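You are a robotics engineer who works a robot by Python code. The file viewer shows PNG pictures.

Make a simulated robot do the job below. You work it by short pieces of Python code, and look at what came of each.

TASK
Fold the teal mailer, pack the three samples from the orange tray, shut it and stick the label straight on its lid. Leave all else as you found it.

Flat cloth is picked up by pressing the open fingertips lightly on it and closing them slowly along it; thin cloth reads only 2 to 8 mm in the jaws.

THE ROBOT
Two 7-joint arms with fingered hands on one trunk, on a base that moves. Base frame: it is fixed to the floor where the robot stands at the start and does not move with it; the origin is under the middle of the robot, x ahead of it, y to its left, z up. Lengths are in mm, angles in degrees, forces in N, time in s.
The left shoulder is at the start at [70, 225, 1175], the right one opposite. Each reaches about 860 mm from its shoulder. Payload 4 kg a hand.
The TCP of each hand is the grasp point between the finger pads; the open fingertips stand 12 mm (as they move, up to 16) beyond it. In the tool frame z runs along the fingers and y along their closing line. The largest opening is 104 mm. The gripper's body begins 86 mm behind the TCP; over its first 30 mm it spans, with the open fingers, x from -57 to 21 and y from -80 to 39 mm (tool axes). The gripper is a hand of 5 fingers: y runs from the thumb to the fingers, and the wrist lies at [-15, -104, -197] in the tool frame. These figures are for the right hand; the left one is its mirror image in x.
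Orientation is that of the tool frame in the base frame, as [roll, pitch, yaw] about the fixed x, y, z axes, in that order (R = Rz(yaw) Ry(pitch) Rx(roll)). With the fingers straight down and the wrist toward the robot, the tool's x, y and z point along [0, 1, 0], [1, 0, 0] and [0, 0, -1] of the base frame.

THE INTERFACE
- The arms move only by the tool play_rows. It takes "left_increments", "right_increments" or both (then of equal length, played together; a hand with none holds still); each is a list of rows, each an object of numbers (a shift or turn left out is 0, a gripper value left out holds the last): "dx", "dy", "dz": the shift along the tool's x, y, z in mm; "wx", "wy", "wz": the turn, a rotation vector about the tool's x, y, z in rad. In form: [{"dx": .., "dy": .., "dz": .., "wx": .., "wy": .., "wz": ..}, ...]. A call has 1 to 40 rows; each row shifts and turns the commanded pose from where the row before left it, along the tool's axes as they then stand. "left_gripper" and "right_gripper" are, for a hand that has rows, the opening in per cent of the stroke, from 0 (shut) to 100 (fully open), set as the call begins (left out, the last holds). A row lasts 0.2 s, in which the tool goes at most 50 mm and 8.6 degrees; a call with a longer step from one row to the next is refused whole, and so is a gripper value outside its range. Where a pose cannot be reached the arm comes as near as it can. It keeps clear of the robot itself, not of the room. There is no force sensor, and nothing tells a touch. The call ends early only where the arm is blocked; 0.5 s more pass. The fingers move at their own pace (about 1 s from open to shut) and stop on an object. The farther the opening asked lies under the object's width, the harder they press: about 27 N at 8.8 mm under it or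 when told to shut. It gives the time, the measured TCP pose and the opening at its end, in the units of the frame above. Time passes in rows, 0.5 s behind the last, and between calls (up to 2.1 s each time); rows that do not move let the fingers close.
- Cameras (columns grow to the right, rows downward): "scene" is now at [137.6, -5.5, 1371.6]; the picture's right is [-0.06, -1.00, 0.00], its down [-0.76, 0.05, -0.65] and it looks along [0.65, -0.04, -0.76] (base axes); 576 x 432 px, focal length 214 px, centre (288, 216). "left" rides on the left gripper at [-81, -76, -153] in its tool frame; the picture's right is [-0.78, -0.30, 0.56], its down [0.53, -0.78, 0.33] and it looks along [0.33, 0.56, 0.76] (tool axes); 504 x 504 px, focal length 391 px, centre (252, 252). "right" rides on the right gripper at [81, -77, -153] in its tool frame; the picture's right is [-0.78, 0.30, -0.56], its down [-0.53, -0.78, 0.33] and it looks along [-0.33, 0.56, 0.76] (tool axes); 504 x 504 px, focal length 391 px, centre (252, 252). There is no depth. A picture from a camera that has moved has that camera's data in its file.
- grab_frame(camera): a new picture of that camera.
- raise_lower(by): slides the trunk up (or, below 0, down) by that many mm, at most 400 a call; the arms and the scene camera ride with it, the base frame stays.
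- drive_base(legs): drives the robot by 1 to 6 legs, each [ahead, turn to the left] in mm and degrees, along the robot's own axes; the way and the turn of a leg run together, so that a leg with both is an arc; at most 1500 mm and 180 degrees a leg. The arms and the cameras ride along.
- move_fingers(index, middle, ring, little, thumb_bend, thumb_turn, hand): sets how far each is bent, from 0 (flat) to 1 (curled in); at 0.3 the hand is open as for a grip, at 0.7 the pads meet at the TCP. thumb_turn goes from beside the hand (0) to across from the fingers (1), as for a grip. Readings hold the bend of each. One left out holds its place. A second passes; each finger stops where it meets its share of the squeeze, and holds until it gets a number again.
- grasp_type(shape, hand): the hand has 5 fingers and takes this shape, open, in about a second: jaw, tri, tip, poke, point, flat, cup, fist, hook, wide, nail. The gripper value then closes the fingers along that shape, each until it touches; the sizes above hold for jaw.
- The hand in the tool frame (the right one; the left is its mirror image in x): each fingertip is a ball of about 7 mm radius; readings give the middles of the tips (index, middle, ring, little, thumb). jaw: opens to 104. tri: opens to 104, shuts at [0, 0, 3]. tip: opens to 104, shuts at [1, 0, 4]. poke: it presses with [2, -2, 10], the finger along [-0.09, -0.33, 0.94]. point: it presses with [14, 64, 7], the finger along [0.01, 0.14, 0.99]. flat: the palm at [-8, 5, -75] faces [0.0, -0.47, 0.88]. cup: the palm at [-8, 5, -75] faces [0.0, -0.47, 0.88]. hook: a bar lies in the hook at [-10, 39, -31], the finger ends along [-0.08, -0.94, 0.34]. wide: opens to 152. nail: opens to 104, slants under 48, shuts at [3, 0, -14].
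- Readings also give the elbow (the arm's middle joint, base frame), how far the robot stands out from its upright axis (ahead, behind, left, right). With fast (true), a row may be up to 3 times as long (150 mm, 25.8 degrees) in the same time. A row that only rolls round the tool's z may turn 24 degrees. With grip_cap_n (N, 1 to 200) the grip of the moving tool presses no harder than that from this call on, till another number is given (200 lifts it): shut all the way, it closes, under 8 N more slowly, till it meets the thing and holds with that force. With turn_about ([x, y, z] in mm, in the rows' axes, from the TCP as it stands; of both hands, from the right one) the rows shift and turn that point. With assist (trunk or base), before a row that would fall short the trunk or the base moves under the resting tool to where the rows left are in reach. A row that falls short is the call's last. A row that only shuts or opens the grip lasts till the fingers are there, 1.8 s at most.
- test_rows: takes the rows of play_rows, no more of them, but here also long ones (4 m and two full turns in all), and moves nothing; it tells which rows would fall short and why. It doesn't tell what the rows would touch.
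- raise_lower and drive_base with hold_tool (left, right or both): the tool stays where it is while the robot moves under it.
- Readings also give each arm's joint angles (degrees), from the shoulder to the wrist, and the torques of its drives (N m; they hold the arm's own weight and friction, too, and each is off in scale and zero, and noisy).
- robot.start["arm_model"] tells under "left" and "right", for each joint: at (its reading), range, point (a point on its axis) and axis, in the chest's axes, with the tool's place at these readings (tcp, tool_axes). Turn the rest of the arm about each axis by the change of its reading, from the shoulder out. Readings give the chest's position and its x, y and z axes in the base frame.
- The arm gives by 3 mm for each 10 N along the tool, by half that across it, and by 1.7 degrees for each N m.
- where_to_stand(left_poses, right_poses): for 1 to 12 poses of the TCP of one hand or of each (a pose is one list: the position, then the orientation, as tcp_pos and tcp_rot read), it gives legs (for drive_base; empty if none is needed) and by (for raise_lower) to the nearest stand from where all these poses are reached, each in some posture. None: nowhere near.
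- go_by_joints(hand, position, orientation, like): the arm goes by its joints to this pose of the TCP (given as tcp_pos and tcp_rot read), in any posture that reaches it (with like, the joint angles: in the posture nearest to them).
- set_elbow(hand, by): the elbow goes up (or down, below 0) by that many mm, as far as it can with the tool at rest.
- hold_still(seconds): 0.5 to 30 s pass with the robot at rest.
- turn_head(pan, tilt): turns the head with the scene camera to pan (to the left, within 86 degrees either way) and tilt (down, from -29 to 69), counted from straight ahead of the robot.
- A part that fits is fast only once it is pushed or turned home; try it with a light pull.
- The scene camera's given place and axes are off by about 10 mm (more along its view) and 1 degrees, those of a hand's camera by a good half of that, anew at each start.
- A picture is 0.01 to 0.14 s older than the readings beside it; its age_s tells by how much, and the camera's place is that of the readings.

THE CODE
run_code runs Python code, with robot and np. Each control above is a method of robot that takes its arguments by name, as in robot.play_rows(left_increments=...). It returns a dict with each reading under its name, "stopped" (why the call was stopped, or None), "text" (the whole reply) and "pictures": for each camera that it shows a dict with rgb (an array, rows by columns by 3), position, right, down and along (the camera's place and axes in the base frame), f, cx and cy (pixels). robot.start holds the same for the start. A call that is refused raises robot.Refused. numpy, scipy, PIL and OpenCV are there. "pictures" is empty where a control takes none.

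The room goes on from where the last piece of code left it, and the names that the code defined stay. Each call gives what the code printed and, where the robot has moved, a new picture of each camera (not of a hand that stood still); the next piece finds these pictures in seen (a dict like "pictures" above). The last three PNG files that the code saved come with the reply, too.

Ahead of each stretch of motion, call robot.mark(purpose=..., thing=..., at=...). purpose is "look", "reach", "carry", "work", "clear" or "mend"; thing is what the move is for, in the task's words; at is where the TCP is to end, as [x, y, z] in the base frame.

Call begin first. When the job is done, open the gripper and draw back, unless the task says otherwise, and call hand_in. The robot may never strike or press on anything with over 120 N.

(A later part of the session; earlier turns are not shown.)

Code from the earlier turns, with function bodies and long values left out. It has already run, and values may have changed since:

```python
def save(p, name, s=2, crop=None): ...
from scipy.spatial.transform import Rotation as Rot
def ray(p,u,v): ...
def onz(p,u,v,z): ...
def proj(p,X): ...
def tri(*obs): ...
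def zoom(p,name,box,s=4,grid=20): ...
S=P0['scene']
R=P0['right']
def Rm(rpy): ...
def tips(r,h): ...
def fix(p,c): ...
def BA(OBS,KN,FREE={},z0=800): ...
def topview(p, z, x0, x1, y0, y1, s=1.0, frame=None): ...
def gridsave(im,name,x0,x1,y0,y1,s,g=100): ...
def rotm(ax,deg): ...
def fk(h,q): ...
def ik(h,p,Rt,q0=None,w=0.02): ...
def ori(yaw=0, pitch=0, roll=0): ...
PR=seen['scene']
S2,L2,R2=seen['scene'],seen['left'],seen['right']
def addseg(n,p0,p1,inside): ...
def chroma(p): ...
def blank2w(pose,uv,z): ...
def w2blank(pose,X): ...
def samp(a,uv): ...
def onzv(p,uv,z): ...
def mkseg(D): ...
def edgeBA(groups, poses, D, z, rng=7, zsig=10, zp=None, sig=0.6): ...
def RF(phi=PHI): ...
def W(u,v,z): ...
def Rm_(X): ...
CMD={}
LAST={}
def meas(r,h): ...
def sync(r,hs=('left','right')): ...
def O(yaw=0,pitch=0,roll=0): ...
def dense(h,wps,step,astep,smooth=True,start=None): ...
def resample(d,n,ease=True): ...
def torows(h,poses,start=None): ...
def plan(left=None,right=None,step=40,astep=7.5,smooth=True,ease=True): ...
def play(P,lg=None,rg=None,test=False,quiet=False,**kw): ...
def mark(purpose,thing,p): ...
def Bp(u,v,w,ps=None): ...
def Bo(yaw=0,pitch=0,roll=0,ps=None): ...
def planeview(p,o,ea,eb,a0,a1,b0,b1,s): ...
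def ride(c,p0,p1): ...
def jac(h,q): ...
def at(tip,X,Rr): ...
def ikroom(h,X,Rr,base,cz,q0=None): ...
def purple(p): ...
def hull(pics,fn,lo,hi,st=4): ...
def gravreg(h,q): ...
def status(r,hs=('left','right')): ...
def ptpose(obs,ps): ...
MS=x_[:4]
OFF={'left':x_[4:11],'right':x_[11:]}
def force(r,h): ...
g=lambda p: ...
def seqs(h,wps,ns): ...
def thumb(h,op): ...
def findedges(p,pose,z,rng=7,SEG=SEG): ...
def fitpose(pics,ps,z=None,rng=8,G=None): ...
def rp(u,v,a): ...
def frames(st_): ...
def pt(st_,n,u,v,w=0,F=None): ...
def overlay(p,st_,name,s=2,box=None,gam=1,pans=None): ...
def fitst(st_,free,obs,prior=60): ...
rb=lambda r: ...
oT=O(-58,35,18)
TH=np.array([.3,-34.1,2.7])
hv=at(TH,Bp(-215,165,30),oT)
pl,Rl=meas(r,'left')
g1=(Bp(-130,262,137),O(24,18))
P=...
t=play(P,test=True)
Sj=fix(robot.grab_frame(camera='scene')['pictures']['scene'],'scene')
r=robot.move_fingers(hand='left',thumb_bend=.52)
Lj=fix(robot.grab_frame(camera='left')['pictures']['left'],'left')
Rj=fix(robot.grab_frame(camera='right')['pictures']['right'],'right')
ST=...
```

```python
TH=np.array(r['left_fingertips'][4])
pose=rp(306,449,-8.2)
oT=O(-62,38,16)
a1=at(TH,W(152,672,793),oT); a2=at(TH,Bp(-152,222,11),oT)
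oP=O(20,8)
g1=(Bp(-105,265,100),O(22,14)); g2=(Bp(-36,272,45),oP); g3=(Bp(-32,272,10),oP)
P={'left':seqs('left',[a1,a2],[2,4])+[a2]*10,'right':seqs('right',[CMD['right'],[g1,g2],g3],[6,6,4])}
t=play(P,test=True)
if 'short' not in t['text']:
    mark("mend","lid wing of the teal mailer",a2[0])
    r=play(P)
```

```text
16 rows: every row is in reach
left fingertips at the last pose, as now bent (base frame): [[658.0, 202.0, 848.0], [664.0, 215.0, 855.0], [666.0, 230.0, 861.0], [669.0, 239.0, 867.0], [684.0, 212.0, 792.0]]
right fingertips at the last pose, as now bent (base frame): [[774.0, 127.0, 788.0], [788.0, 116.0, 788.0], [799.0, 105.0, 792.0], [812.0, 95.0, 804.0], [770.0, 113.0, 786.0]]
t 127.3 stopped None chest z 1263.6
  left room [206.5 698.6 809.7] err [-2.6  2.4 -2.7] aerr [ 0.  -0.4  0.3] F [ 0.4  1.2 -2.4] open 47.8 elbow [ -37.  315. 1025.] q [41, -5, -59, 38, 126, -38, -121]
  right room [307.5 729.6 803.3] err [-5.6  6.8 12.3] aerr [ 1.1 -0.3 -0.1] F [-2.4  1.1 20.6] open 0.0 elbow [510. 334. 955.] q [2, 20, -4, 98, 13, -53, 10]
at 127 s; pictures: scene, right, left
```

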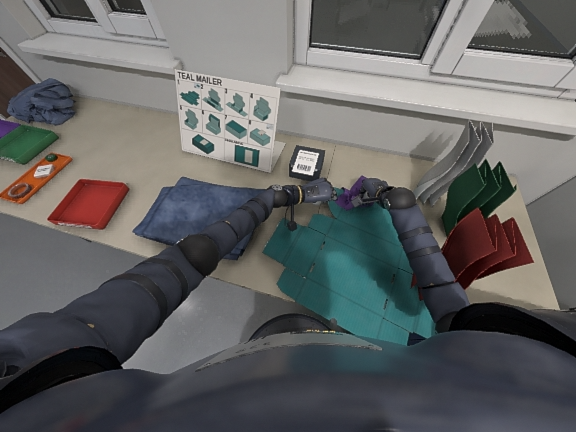

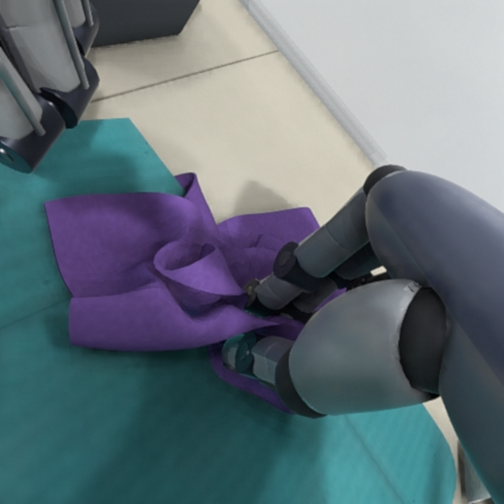

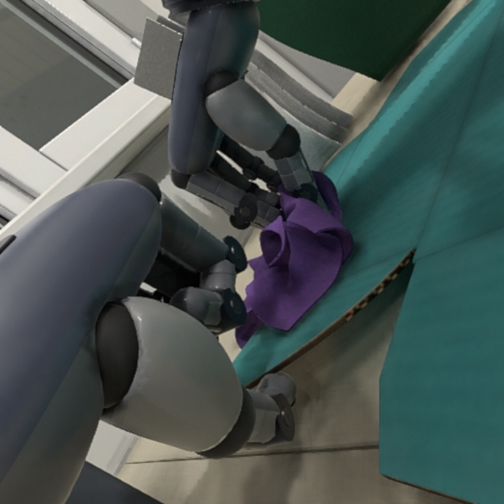

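```python
Lj=fix(seen['left'],'left');Sj=fix(seen['scene'],'scene');Rj=fix(seen['right'],'right')
ST=dict(u=318,v=452,a=-10,wL=10,z=3,rol=1.5)
ST=fitst(ST,['u','v','a','z','pit','rol','wL'],[(Lj,('wL',-110.5,157),(414,249)),(Lj,('eBL',-190,135),(380,474)),(Lj,('eBL',-165,149),(380,378)),(Rj,('wL',-177,275),(131,118)),
  (Sj,('iL',-280,-70.6),(263,253)),(Sj,('base',-115.3,-40),(310.5,269))],prior=10)
print(w2blank(rp(ST['u'],ST['v'],ST['a']),tips(r,'left')).round(),tips(r,'left')[:,2].round(),r['left_fingertips'][4])
overlay(Lj,ST,'a.png',2.5,(150,150,504,500),gam=.7);overlay(Sj,ST,'b.png',4,(230,130,470,350))
```

```text
{'u': 314.0, 'v': 460.7, 'a': -11.4, 'z': -2.2, 'pit': 3.0, 'rol': 3.3, 'wL': -3.1} res [ 0.4  0.   0.9  0.  -2.7 -0.1 -0.  -0.1 -1.1 -1.5  1.8 -1.8]
[[-172.  173.]
 [-183.  184.]
 [-196.  191.]
 [-204.  197.]
 [-172.  207.]] [849. 852. 857. 864. 795.] [4.6, -24.6, 1.5]
at 127 s; pictures: a.png, b.png
```

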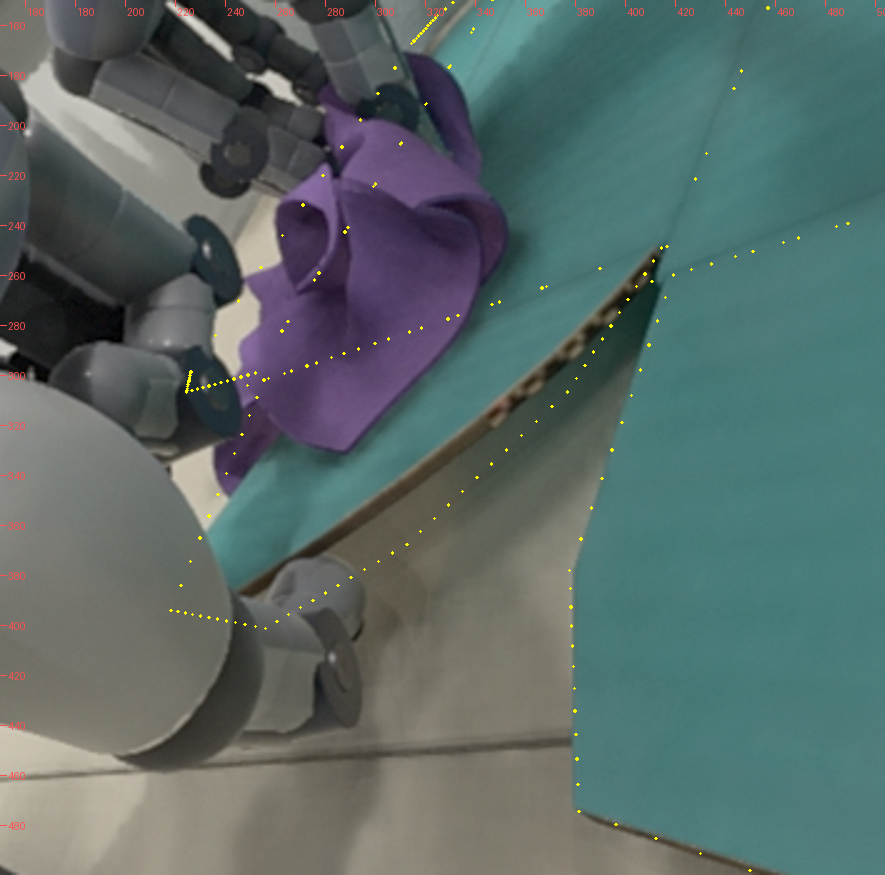

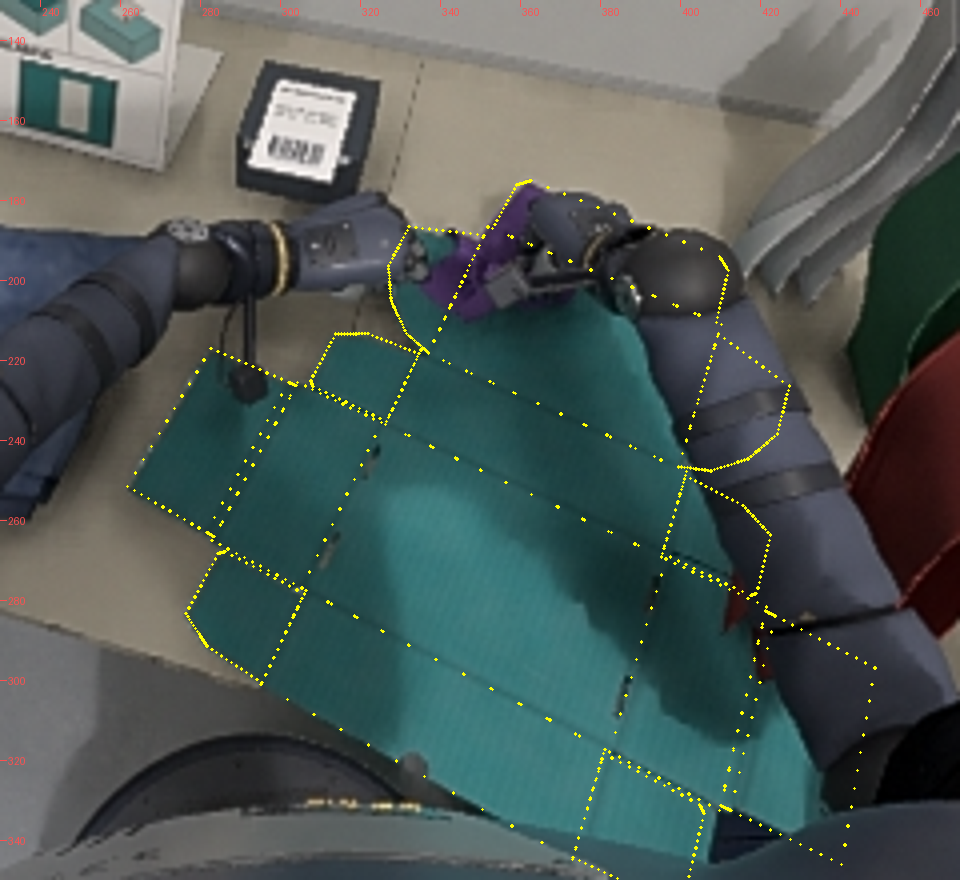

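```python
pose=rp(314,460,-11.4)
def arc(ph,r_,off=10.5):
    a=np.radians(ph); return -r_*np.cos(a)-off*np.sin(a), r_*np.sin(a)-off*np.cos(a)
wp=[at(TH,Bp(-156,216,14),oT)]+[at(TH,Bp(-110.5+arc(ph,43)[0],220,arc(ph,43)[1]),oT) for ph in (38,55,72,90,105,115)]
P=plan(left=wp,step=8,smooth=3)
t=play(P,test=True)
if 'short' not in t['text']:
    mark("work","lid wing of the teal mailer",wp[-1][0])
    r=play(P); status(r,['right']); print(r['left_fingertips'][4])
    Rj=fix(robot.grab_frame(camera='right')['pictures']['right'],'right'); save(Rj,'a.png',1.5)
```

```text
13 rows: every row is in reach
left fingertips at the last pose, as now bent (base frame): [[700.0, 144.0, 884.0], [706.0, 158.0, 887.0], [708.0, 173.0, 894.0], [711.0, 183.0, 900.0], [731.0, 156.0, 830.0]]
STOPPED time_s: 128.9
left_tcp_pos: [719.8, 190.4, 818.5]
left_tcp_rot: [141.6, -16.0, 60.8]
left_opening: 47.9
left_shape: fingers
left_bend: [1.0, 1.0, 1.0, 1.0, 0.4, 1.0]
left_fingertips: [[-5.8, -4.6, -58.3], [9.8, -7.2, -58.4], [24.6, -10.1, -62.2], [36.0, -9.8, -67.1], [4.6, -24.6, 1.5]]
left_joint angles: [45.6, -8.3, -66.3, 32.5, 137.2, -37.2, -124.9]
left_joint torques: [18.93, -5.84, 2.3, 3.99, 0.95, -0.53, 0.05]
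left_elbow: [267.6, 200.2, 1042.3]
right_tcp_pos: [782.5, 131.0, 809.1]
right_tcp_rot: [170.7, 1.0, 142.1]
right_opening: 0.0
right_shape: jaw
right_bend: [0.7, 0.71, 0.72, 0.72, 0.
t 128.9 stopped stopped in row 6 (right hand): the arm was blocked; the commanded pose is now the measured one chest z 1261.7
  left room [224.9 709.8 818.5] err [-54.6   8.2 -26.3] aerr [ 0.2 -0.3  0.3] F [-0.6 -0.1 -1.8] open 47.9 elbow [ -26.  333. 1042.] q [46, -8, -66, 32, 137, -37, -125]
t 128.9 stopped stopped in row 6 (right hand): the arm was blocked; the commanded pose is now the measured one chest z 1261.7
  right room [308.7 730.9 809.1] err [-4.4  8.1 18.1] aerr [ 1.6 -0.5 -0.3] F [-1.1  2.8  4.9] open 0.0 elbow [513. 333. 951.] q [3, 20, -3, 98, 12, -54, 10]
[4.6, -24.6, 1.5]
at 129 s; pictures: scene, right, left, a.png
```

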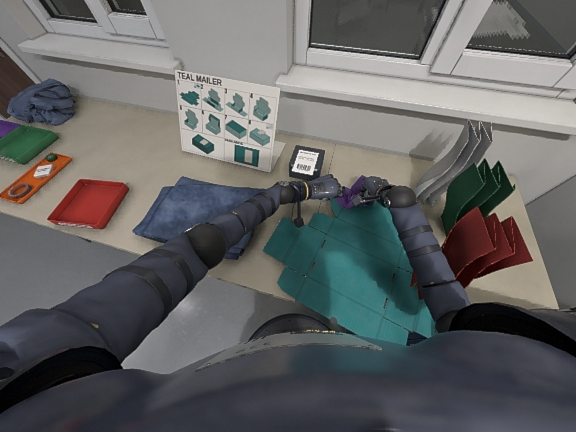

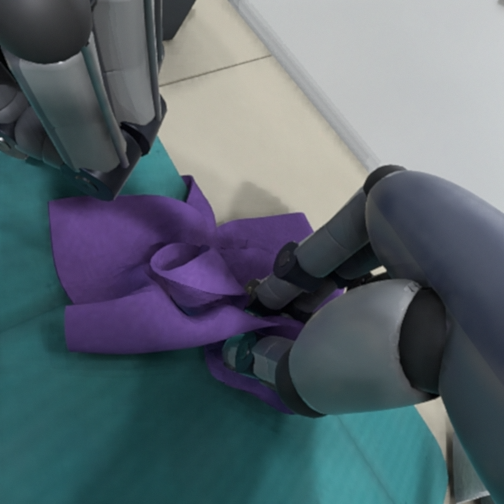

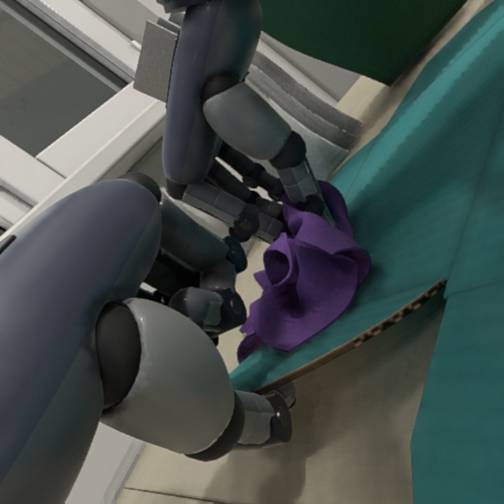

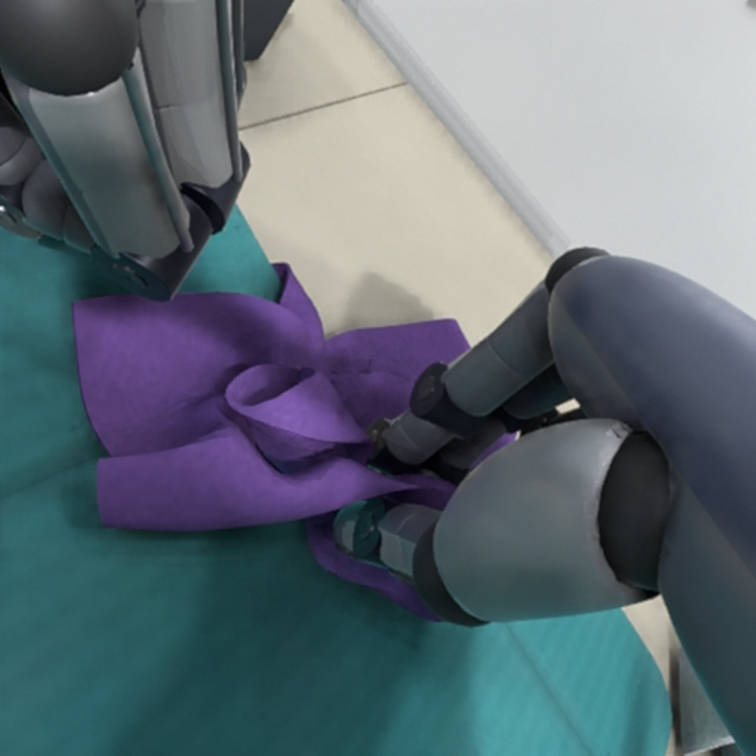

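```python
sync(r); CMD['right']=(CMD['right'][0]+[0,0,-2],CMD['right'][1])
TH=np.array([3,-26.5,2])
cr=(CMD['right'][0]+W(1,-2,-10),CMD['right'][1])
print(w2blank(pose,tips(r,'left')[4]).round(),tips(r,'left')[4,2])
wp=[at(TH,Bp(-110.5+arc(ph,43)[0],220,arc(ph,43)[1]+2),oT) for ph in (55,72,90,105,115)]
P={'right':seqs('right',[cr],[2])+[cr]*9,'left':[CMD['left']]*2+seqs('left',[wp],[9])}
t=play(P,test=True)
if 'short' not in t['text']:
    mark("work","lid wing of the teal mailer",wp[-1][0])
    r=play(P); print(r['left_fingertips'][4])
```

```text
[[-157.  222.]] 803.9496250939442
11 rows: every row is in reach
left fingertips at the last pose, as now bent (base frame): [[699.0, 139.0, 882.0], [705.0, 153.0, 885.0], [707.0, 168.0, 891.0], [710.0, 178.0, 897.0], [729.0, 152.0, 828.0]]
right fingertips at the last pose, as now bent (base frame): [[778.0, 129.0, 791.0], [793.0, 118.0, 791.0], [803.0, 106.0, 795.0], [816.0, 97.0, 807.0], [774.0, 115.0, 789.0]]
t 131.6 stopped None chest z 1262.9
  right room [310.2 734.6 802.3] err [0.6 5.8 5.2] aerr [0.3 0.  0.1] F [ 2.   3.3 12.7] open 0.0 elbow [512. 331. 954.] q [2, 20, -4, 98, 12, -52, 10]
  left room [276.1 702.  841.6] err [-2.5  3.9 -1.2] aerr [-0.1  0.   0. ] F [-5.2  0.7  1.2] open 49.7 elbow [ -24.  337. 1042.] q [46, -8, -74, 43, 136, -27, -116]
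[8.8, -28.1, 0.3]
at 132 s; pictures: scene, right, left
```

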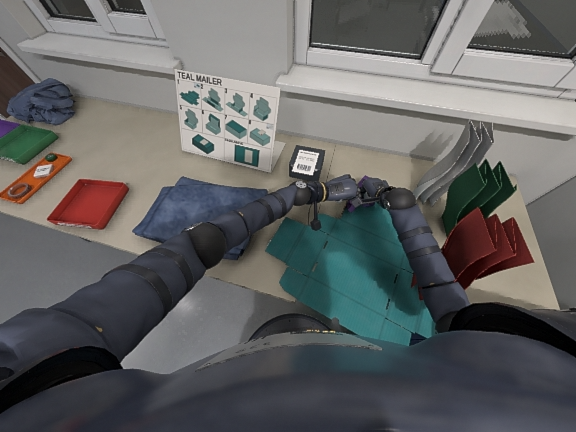

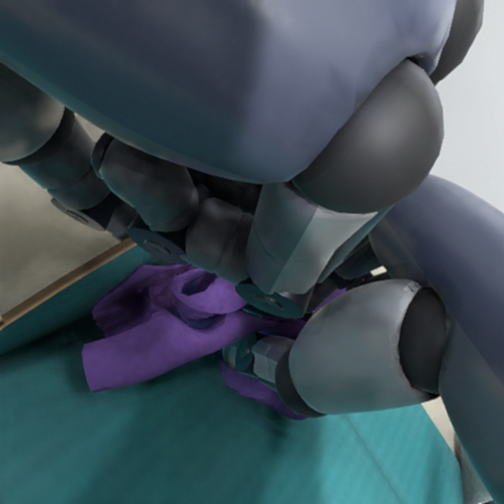

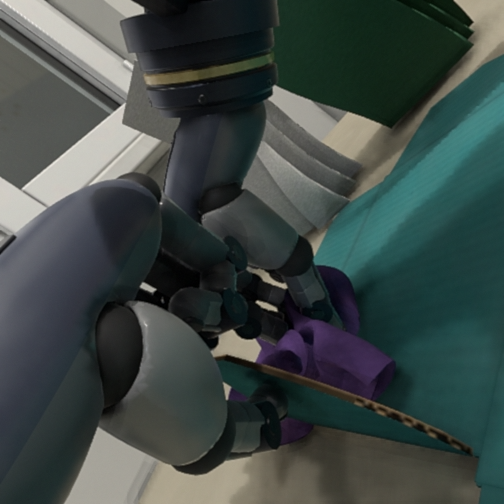

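```python
cl=(CMD['left'][0]+W(-8,4,-22),CMD['left'][1])
r=play(plan(left=[cl],step=6,ease=False))
print(r['left_fingertips'][4])
```

```text
t 133.0 stopped None chest z 1262.9
  left room [269.2 704.4 820.8] err [-1.5  2.3  0. ] aerr [-0.1 -0.  -0.1] F [-4.8 -0.6  4. ] open 48.0 elbow [  -6.  338. 1040.] q [45, -11, -69, 34, 137, -32, -123]
[7.3, -25.8, -0.2]
at 133 s; pictures: scene, left
```

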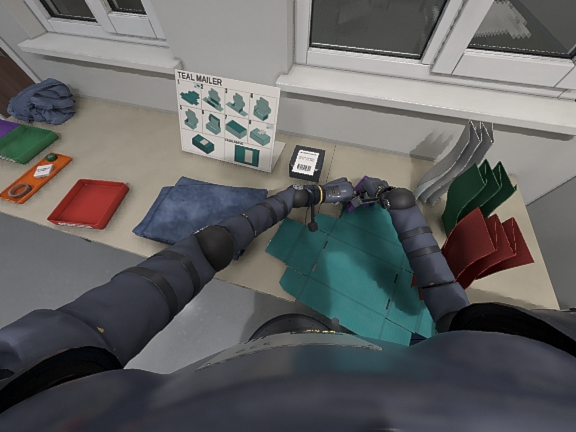

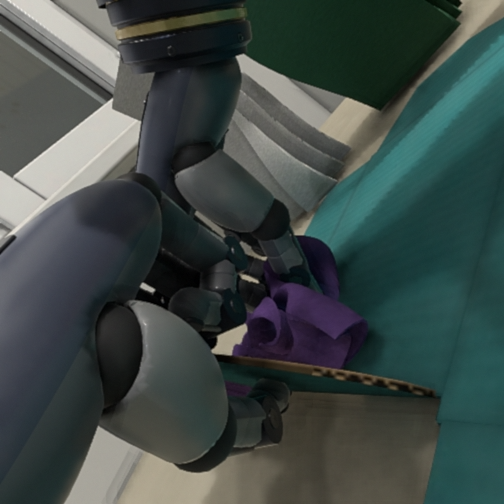

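```python
cl=(CMD['left'][0]+W(0,0,-5),CMD['left'][1])
g1=(Bp(-45,295,45),O(20,12)); g2=(Bp(-70,345,62),O(16,16)); g3=(Bp(-85,378,62),O(14,18))
P={'left':[cl]*12,'right':seqs('right',[[g1,g2],g3],[7,5])}
t=play(P,test=True)
if 'short' not in t['text']:
    mark("mend","purple cloth caught in the teal mailer",g3[0])
    r=play(P)
```

```text
12 rows: every row is in reach
left fingertips at the last pose, as now bent (base frame): [[697.0, 148.0, 855.0], [703.0, 163.0, 859.0], [706.0, 177.0, 864.0], [709.0, 187.0, 870.0], [728.0, 165.0, 802.0]]
right fingertips at the last pose, as now bent (base frame): [[877.0, 197.0, 837.0], [891.0, 184.0, 837.0], [899.0, 172.0, 840.0], [910.0, 159.0, 852.0], [873.0, 184.0, 833.0]]
STOPPED time_s: 134.0
left_tcp_pos: [738.0, 149.0, 817.5]
left_tcp_rot: [142.2, -16.1, 60.2]
left_opening: 47.9
left_shape: fingers
left_bend: [1.0, 1.0, 1.0, 1.0, 0.5, 1.0]
left_fingertips: [[-5.8, -4.6, -58.3], [10.7, -7.3, -57.7], [24.6, -10.1, -62.2], [36.0, -9.8, -67.1], [6.0, -25.5, 1.2]]
left_joint angles: [44.8, -12.4, -68.1, 31.6, 136.9, -33.5, -124.8]
left_joint torques: [16.71, -7.61, 2.09, 3.67, 0.82, -0.75, 0.04]
left_elbow: [282.8, 177.8, 1042.1]
right_tcp_pos: [792.4, 128.8, 810.2]
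right_tcp_rot: [169.7, -0.1, 142.2]
right_opening: 0.0
right_shape: jaw
right_bend: [0.7, 0.71, 0.72, 0.72
t 134.0 stopped stopped in row 3 (right hand): the arm was blocked; the commanded pose is now the measured one chest z 1263.1
  left room [269.6 703.  817.5] err [-1.   0.8  1.7] aerr [-0.   0.2 -0.1] F [-1.5  0.7 -0.7] open 47.9 elbow [1.000e+00 3.340e+02 1.042e+03] q [45, -12, -68, 32, 137, -34, -125]
  right room [315.8 738.1 810.2] err [  10.4 -109.3  -32.8] aerr [-7.4 -2.1  5.8] F [-1.6  1.4  0.2] open 0.0 elbow [516. 337. 952.] q [3, 21, -3, 97, 15, -52, 9]
at 134 s; pictures: scene, right, left
```

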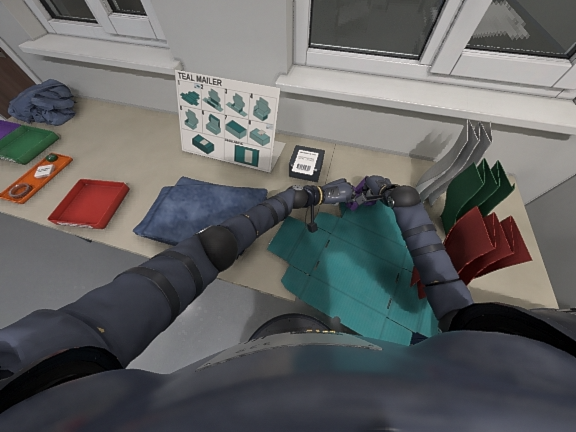

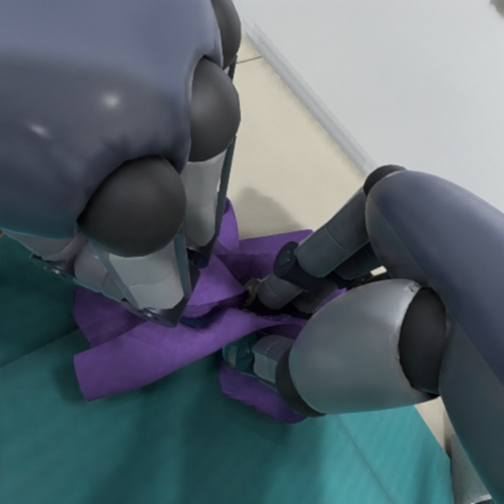

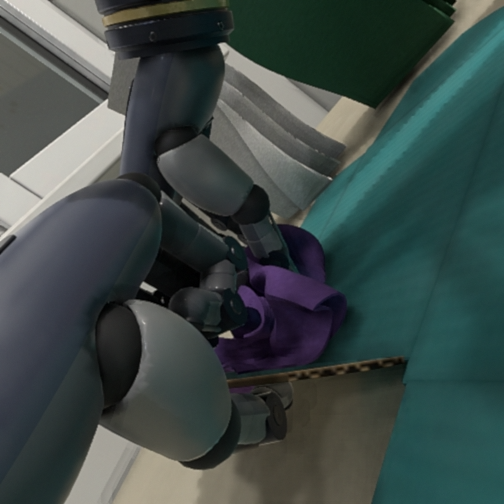

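```python
print(r['text'][600:])
def spheres(h,p,Rr):
    s=1 if h=='right' else -1
    L=[((0,0,0),12,'tip'),((0,-42,-47),13,'thMCP'),((0,-32,-75),17,'thumb'),((6,40,-30),10,'idxPIP'),((-28,45,-35),10,'ringPIP'),((6,33,-73),13,'idxMCP'),((-42,28,-75),13,'litMCP'),((-15,-10,-95),30,'palm'),((-15,-50,-125),34,'flange'),((-15,-104,-197),52,'wrist'),((81,-77,-153),28,'cam'),((35,-80,-160),10,'camarm')]
    return [(p+Rr@np.array([s*x[0],x[1],x[2]]),rr,n) for x,rr,n in L]
def selfdist(cl,cr):
    return min((round(np.linalg.norm(a-b)-ra-rb_),na,nb) for a,ra,na in spheres('left',*cl) for b,rb_,nb in spheres('right',*cr))
sync(r)
print(selfdist(CMD['left'],CMD['right']),selfdist(CMD['left'],g1),selfdist(CMD['left'],g2),selfdist(CMD['left'],g3))
Sj=fix(seen['scene'],'scene');Lj=fix(seen['left'],'left')
zoom({'rgb':g(Sj)},'a.png',(290,160,480,340),6,20);zoom({'rgb':g(Lj)},'b.png',(170,200,430,460),4,20)
```

```text
, 0.69, 1.0]
right_fingertips: [[5.7, 2.9, 3.8], [-10.6, 2.0, 5.0], [-27.0, 0.3, 0.5], [-43.1, 2.0, -11.3], [0.9, -10.3, 3.9]]
right_joint angles: [3.0, 21.2, -2.8, 97.1, 15.0, -51.6, 9.3]
right_joint torques: [6.4, 7.09, 2.97, 4.78, 0.06, 0.86, 0.01]
right_elbow: [560.7, -255.4, 952.3]
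left joints allow a turn about the tool's z of: [0.0, -40.0]
right joints allow a turn about the tool's z of: [50.0, -190.0]
trunk travel left (down, up): [-757.0, 183.0]
robot x, y, heading: [219.6, -144.5, 54.4]
stands out: [592.0, 270.0, 308.0, 402.0]
chest position: [214.5, -137.5, 1263.1]
chest axes: [[0.5828, 0.8126, -0.001], [-0.8126, 0.5828, -0.0056], [-0.004, 0.0041, 1.0]]
head pan, tilt: [-5.0, 58.1]
stopped in row 3 (right hand): the arm was blocked; the commanded pose is now the measured one
(17, 'idxPIP', 'thumb') (35, 'idxPIP', 'thMCP') (37, 'litMCP', 'cam') (23, 'litMCP', 'cam')
at 134 s; pictures: a.png, b.png
```

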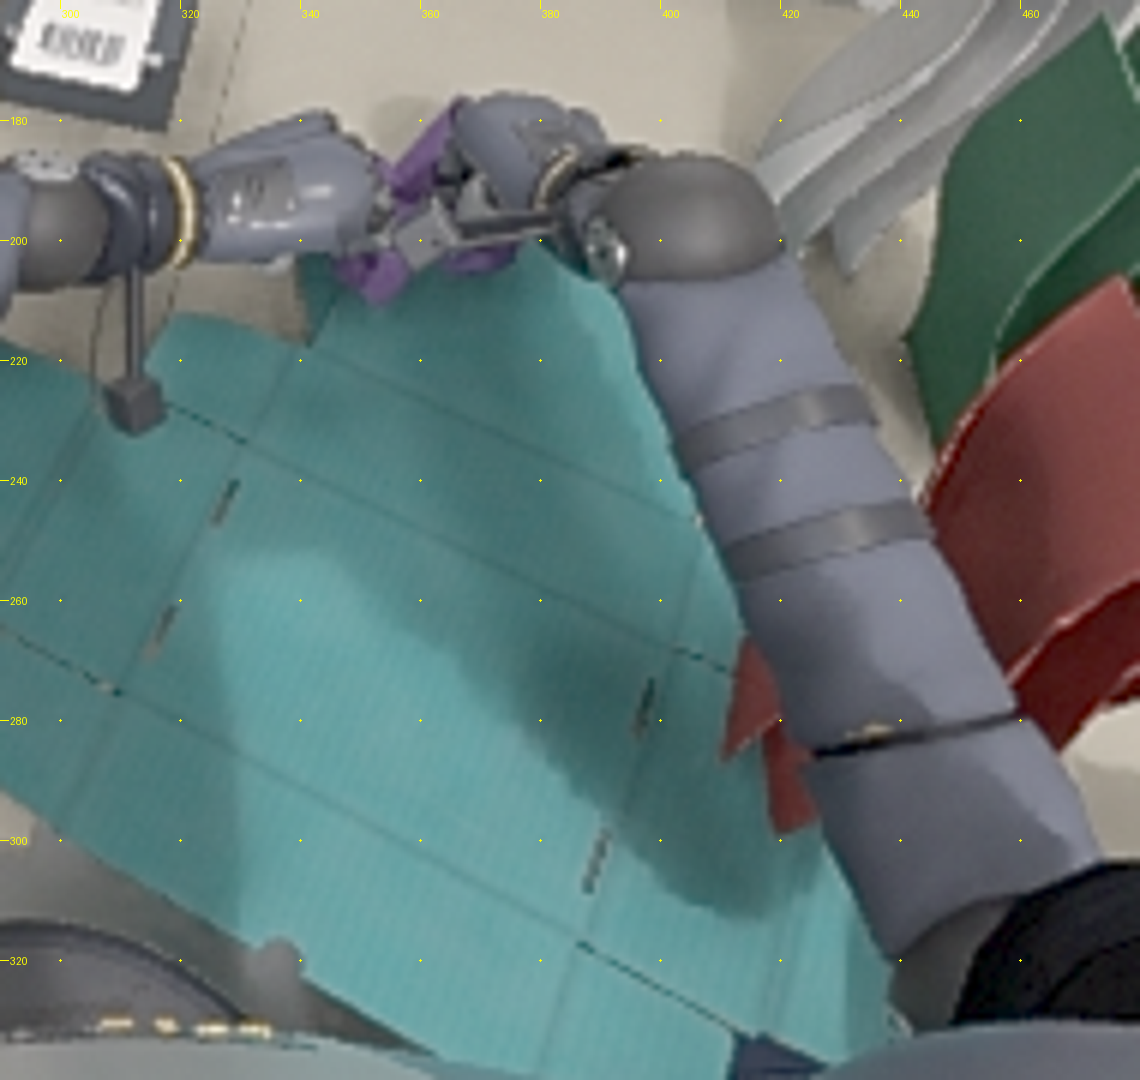

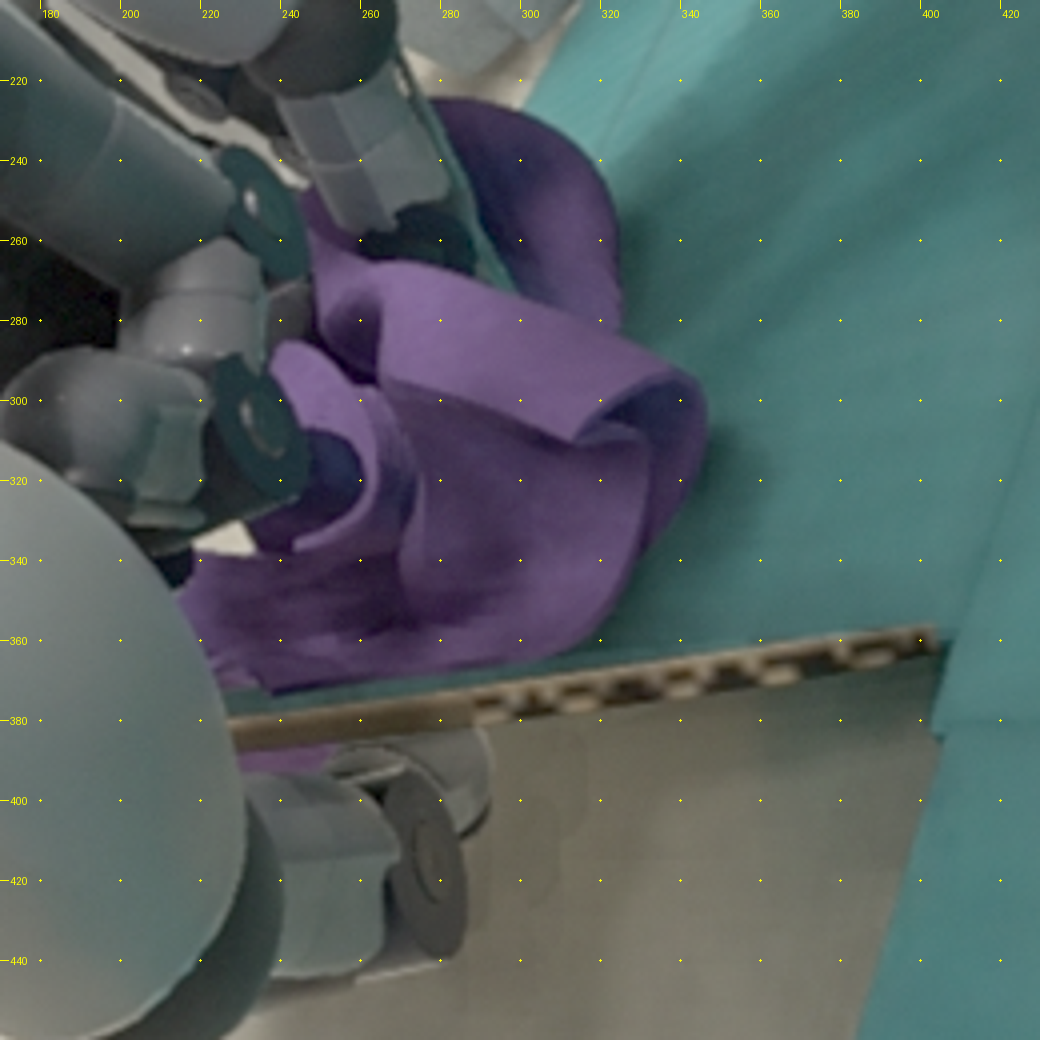

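```python
def resid(r,h): return (np.array(r[h+'_joint torques'])-gravreg(h,r[h+'_joint angles'])@MS-OFF[h]).round(1)
print(resid(r,'right'),resid(r,'left'))
Sf=fix(S,'scene');Rf=fix(R,'right');S2f=fix(S2,'scene');PRf=fix(PR,'scene')
X,e=tri((Sf,378.5,163.5),(Rf,455,36),(S2f,391,241),(PRf,188,214));print('cab corner',Rm_(X).round(),e)
print('front edge',Rm_(onz(PRf,416,216,X[2])).round())
X,e=tri((Sf,377,188),(Rf,359,143));print('handle low',Rm_(X).round(),e)
X,e=tri((Sf,385.5,183.3),(Rf,387,124));print('handle top',Rm_(X).round(),e)
r=robot.hold_still(seconds=0.5); LAST['r']=r; print(r['chest position'],r['chest axes'],resid(r,'right'),resid(r,'left')); status(r)
```

```text
[-3.6  3.8 -0.1 -0.5  0.1 -0.1  0. ] [-0.3 -1.5 -0.1  0.6  0.2 -0.4  0.1]
cab corner [601. 385. 968.] [array([-0.8,  0.7]), array([1.5, 0.7]), array([1.1, 0.9]), array([-1.4, -0.2])]
front edge [ 605. -293.  968.]
handle low [622. 372. 869.] [array([-1. ,  0.2]), array([3.4, 1.7])]
handle top [598. 348. 916.] [array([-3.8,  0.8]), array([14. ,  6.8])]
[214.8, -137.9, 1263.3] [[0.5819, 0.8133, -0.0006], [-0.8133, 0.5819, -0.0052], [-0.0039, 0.0035, 1.0]] [-2.8  3.1 -0.3 -0.3  0.1 -0.1  0. ] [-0.3 -1.5 -0.4  0.3  0.2 -0.4  0. ]
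t 134.8 stopped None chest z 1263.3
  left room [269.7 703.  817.6] err [0.1 0.1 0.1] aerr [-0.  -0.1  0.1] F [-1.7  0.6 -0.3] open 47.9 elbow [   2.  335. 1042.] q [45, -12, -68, 31, 137, -34, -125]
  right room [315.8 738.1 809.9] err [-0.1  0.1 -0.3] aerr [0.  0.  0.1] F [-1.3  1.8 -0.2] open 0.0 elbow [515. 336. 957.] q [3, 21, -3, 97, 15, -52, 9]
at 135 s; pictures: scene
```

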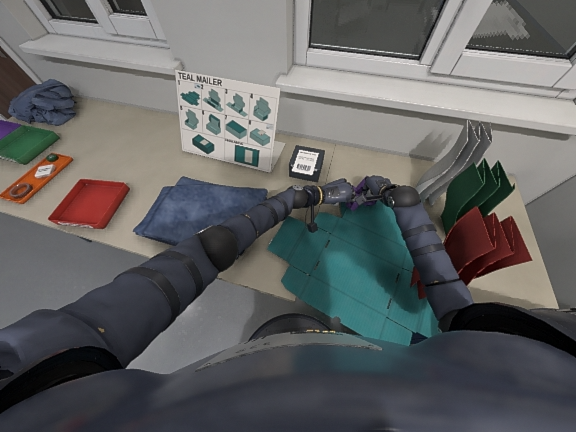

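```python
mark("mend","right elbow off the tool cabinet",CMD['right'][0])
r=robot.set_elbow(hand='right',by=-30); LAST['r']=r; status(r); print(r['chest position'],resid(r,'right'))
```

```text
t 135.6 stopped stopped (right hand): the arm was blocked; the commanded pose is now the measured one chest z 1263.2
  left room [270.8 705.8 818.2] err [1.2 2.8 0.7] aerr [-0.1 -0.   0.1] F [-0.8  0.5 -0.4] open 47.5 elbow [   2.  335. 1042.] q [45, -12, -68, 31, 137, -34, -125]
  right room [318.9 739.8 811.6] err [3.1 1.7 1.4] aerr [ 0.3 -0.5  0. ] F [-0.4  0.9  1.3] open 0.0 elbow [515. 336. 957.] q [3, 21, -2, 97, 15, -52, 9]
[214.7, -137.7, 1263.2] [-3.9 -1.  -0.  -0.1 -0.1 -0.1 -0. ]
at 136 s; pictures: scene, right
```

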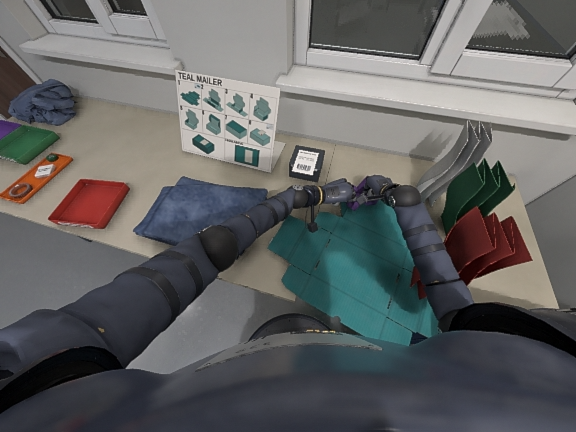

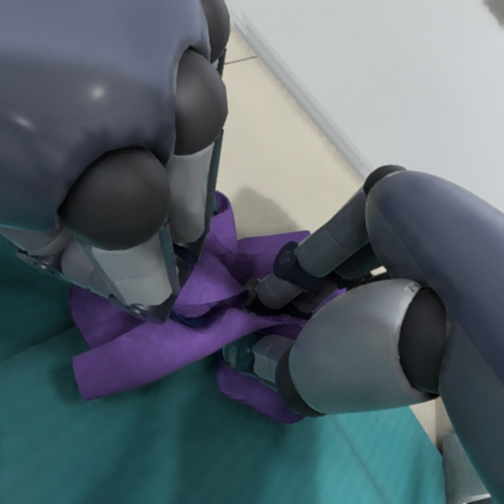

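```python
r=robot.raise_lower(by=25); sync(r); status(r); print(r['chest position'],r['chest axes'],r['robot x, y, heading'],resid(r,'right'))
```

```text
t 136.6 stopped None chest z 1287.2
  left room [273.4 705.4 840.9] err [0. 0. 0.] aerr [0. 0. 0.] F [-0.1  0.6 -1. ] open 47.6 elbow [1.000e+00 3.350e+02 1.069e+03] q [45, -12, -68, 31, 137, -34, -125]
  right room [324.4 740.8 834. ] err [0. 0. 0.] aerr [0. 0. 0.] F [-0.6  1.8 -0.5] open 0.0 elbow [513. 337. 980.] q [3, 21, -2, 97, 15, -52, 9]
[221.3, -141.6, 1287.2] [[0.582, 0.8132, -0.0009], [-0.8132, 0.582, 0.001], [0.0014, 0.0001, 1.0]] [219.7, -144.3, 54.4] [-0.7  0.2  0.  -0.1  0.1 -0.2  0. ]
at 137 s; pictures: scene, right, left
```

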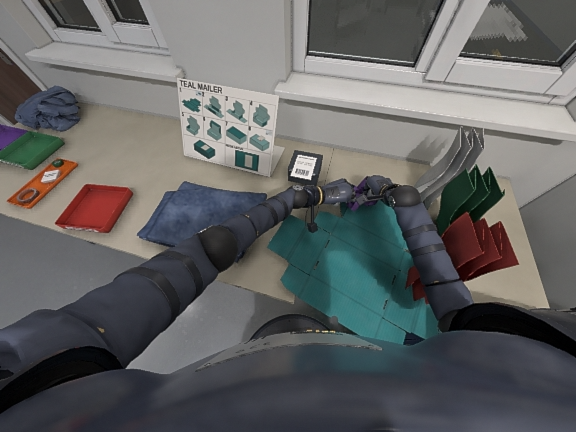

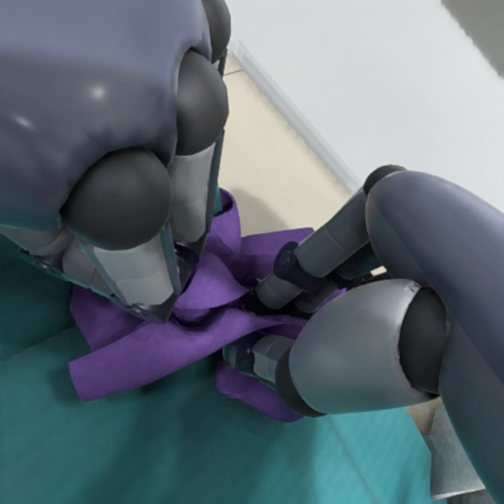

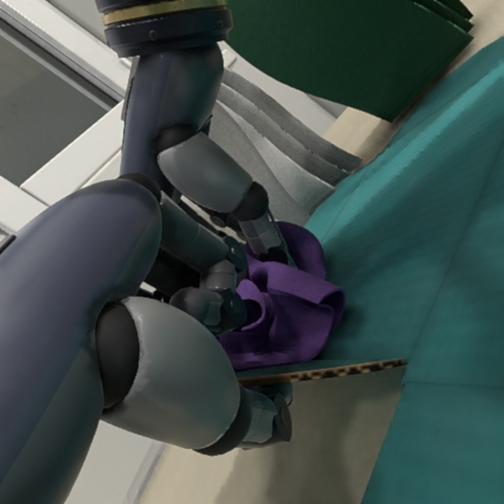

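```python
def status(r,hs=('left','right')):
    ca=np.array(r['chest axes']); print('t',r['time_s'],'stopped',r['stopped'],'chest z',r['chest position'][2],'tilt',ca[2,:2])
    for h in hs:
        p,Rr=meas(r,h);e=Rm_(p-CMD[h][0]);ae=np.degrees(Rot.from_matrix(Rr@CMD[h][1].T).as_rotvec())
        print(' ',h,'room',Rm_(p).round(1),'err',e.round(1),'aerr',Rm_(ae).round(1),'F',force(r,h),'open',r[h+'_opening'],'elbow',Rm_(r[h+'_elbow']).round().astype(int),'q',np.round(r[h+'_joint angles']).astype(int).tolist())
_play=play
def play(P,*a,**k):
    r=_play(P,*a,**k)
    if r.get('stopped') and not k.get('test'): sync(r); print('resynced')
    return r
r=robot.set_elbow(hand='right',by=-14); LAST['r']=r; status(r,['right'])
g1=(W(330,775,862),O(18,14)); g2=(W(325,812,872),O(16,16))
print(selfdist(CMD['left'],g1),selfdist(CMD['left'],g2))
P=plan(right=[g1,g2],step=10)
t=play(P,test=True)
if 'short' not in t['text'] and not r['stopped']:
    mark("mend","purple cloth caught in the teal mailer",g2[0])
    r=play(P); status(r,['left'])
    Lj=fix(robot.grab_frame(camera='left')['pictures']['left'],'left'); save(Lj,'a.png',1.5)
```

```text
t 137.6 stopped None chest z 1287.9 tilt [-0.0001  0.0007]
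  right room [322.  740.3 834.9] err [-2.4 -0.5  0.9] aerr [-0.   0.1  0.1] F [-0.5  0.7  0.2] open 0.0 elbow [495 327 973] q [3, 16, 2, 97, 14, -53, 2]
(38, 'idxPIP', 'thMCP') (43, 'idxMCP', 'cam')
10 rows: every row is in reach
right fingertips at the last pose, as now bent (base frame): [[856.0, 169.0, 870.0], [868.0, 157.0, 869.0], [878.0, 144.0, 873.0], [889.0, 132.0, 885.0], [850.0, 155.0, 866.0]]
t 140.7 stopped None chest z 1287.3 tilt [0.0002 0.0001]
  right room [320.9 809.9 874.3] err [-4.1 -2.1  2.3] aerr [-0.3  0.1  0.2] F [ 0.1 -0.2  0.5] open 0.0 elbow [472 375 981] q [13, 16, 3, 90, 13, -50, 4]
t 140.7 stopped None chest z 1287.3 tilt [0.0002 0.0001]
  left room [272.7 704.  841.5] err [-0.8 -1.4  0.6] aerr [0.1 0.  0.2] F [ 0.6 -0.1 -0.7] open 42.7 elbow [  -3  335 1067] q [45, -12, -68, 31, 137, -34, -125]
at 141 s; pictures: scene, right, left, a.png
```

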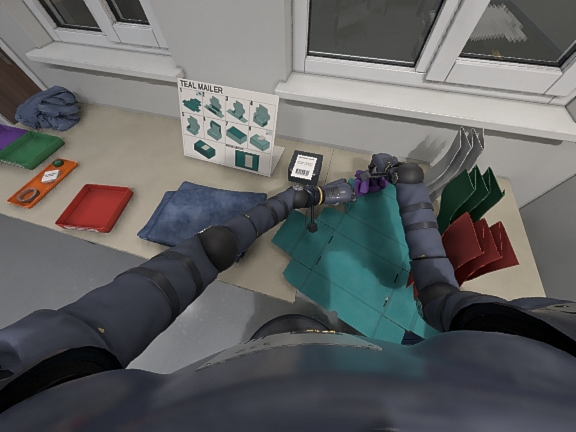

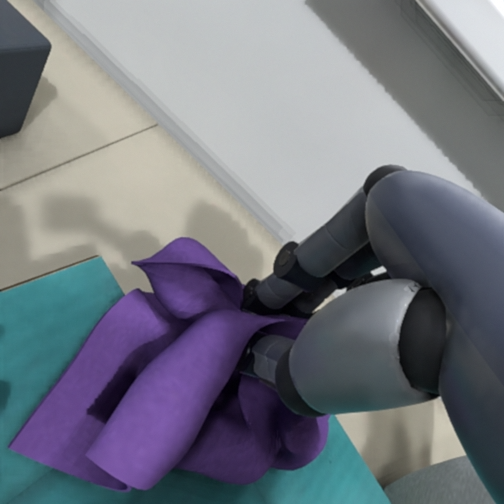

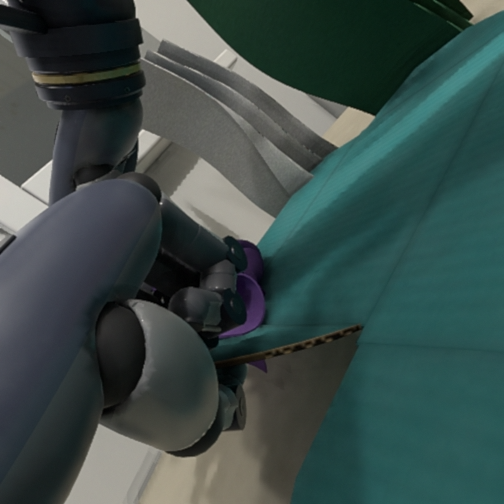

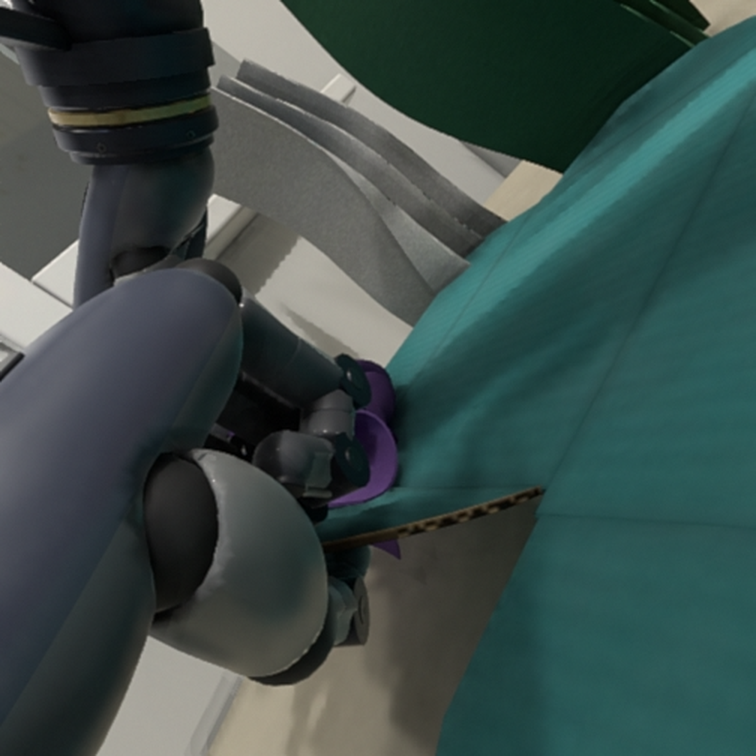

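```python
sync(r)
Sj=fix(seen['scene'],'scene');Rj=fix(seen['right'],'right')
print(r['left_fingertips'][4])
ST=dict(u=325,v=470,a=-14,wL=60,z=5,rol=2,pit=4)
overlay(Sj,ST,'b.png',5,(250,150,450,350)); zoom({'rgb':g(Lj)},'a.png',(170,230,400,450),4.5,20)
```

```text
[20.3, -10.3, -5.8]
at 141 s; pictures: b.png, a.png
```

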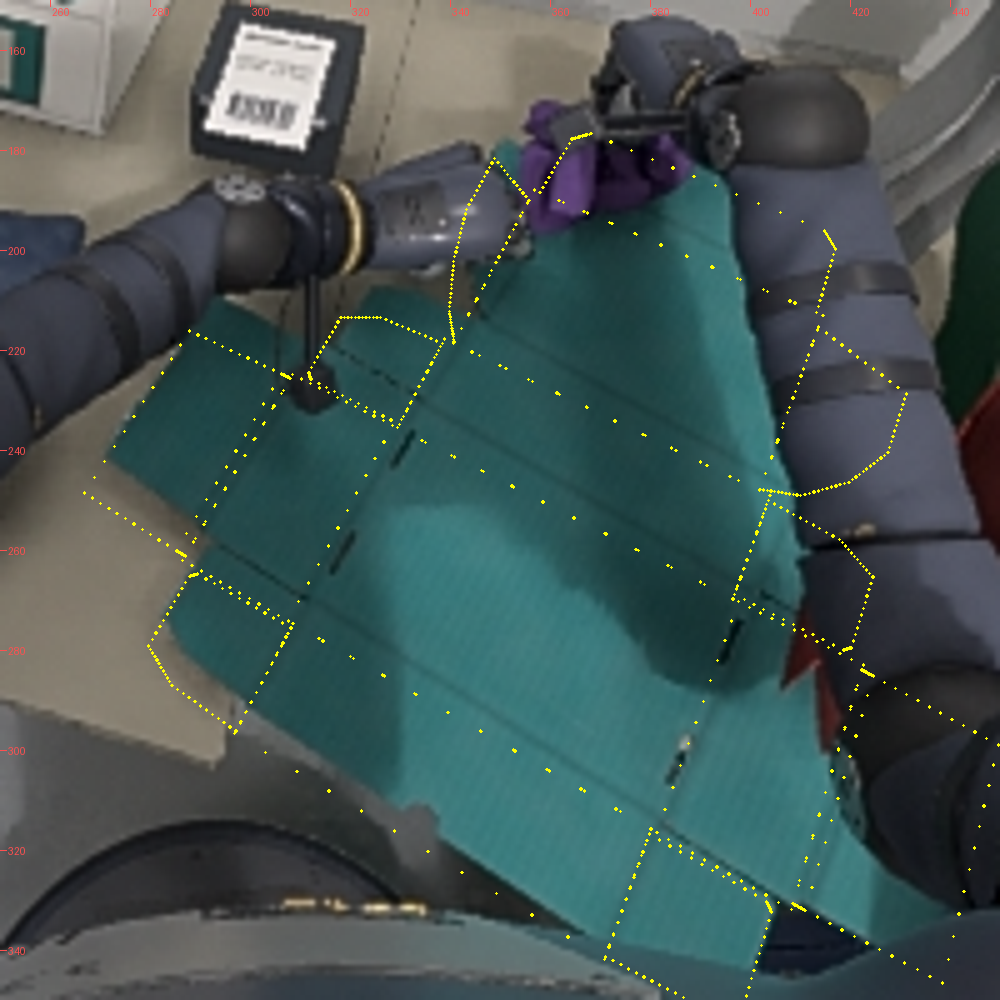

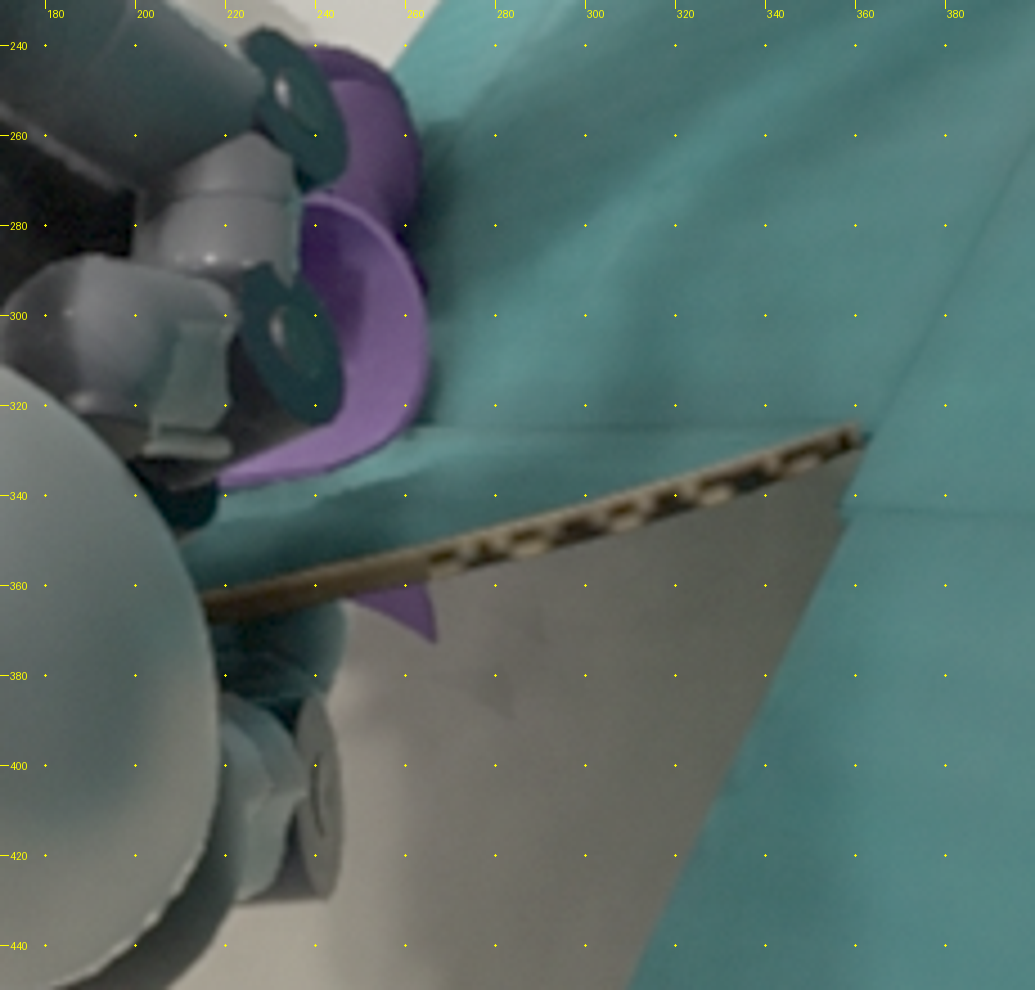

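```python
ST=fitst(ST,['u','v','a','z','pit','rol','wL'],[(Lj,('wL',-110.5,157),(361,324)),(Lj,('eBL',-165,149),(314,432)),(Rj,('wL',-177,275),(100,256)),(Lj,('wL',-177,225),(212,361)),
  (Sj,('iL',-280,-70.6),(270.6,241.8)),(Sj,('base',-115.3,-40),(318.4,260.6)),(Sj,('base',-115.3,40),(330.4,239.8)),(Sj,('base',115.3,40),(395.8,278.2)),(Sj,('base',115.3,-40),(385.2,302)),(Sj,('iL',-280,70.6),(292.6,209.2))],prior=20)
for q in (('wL',-177,225),('wL',-110.5,263),('wL',-110.5,157),('iR',280,-70)): print(q,Rm_(pt(ST,*q)).round())
print(Rm_(tips(r,'left')[4]).round())
```

```text
{'u': 352.0, 'v': 489.8, 'a': -13.8, 'z': -23.8, 'pit': 12.8, 'rol': 15.4, 'wL': 21.3} res [ 17.5 -14.7  -1.2   2.5   1.    1.2 -55.8   2.3   5.4   6.    5.6   4.1
   4.2   3.8  -1.5  -0.3   0.2  -1.8   4.    2.5]
('wL', -177, 225) [245. 726. 874.]
('wL', -110.5, 263) [308. 758. 844.]
('wL', -110.5, 157) [284. 658. 821.]
('iR', 280, -70) [602. 375. 669.]
[253. 716. 846.]
at 141 s; pictures: none, as the robot has not moved
```

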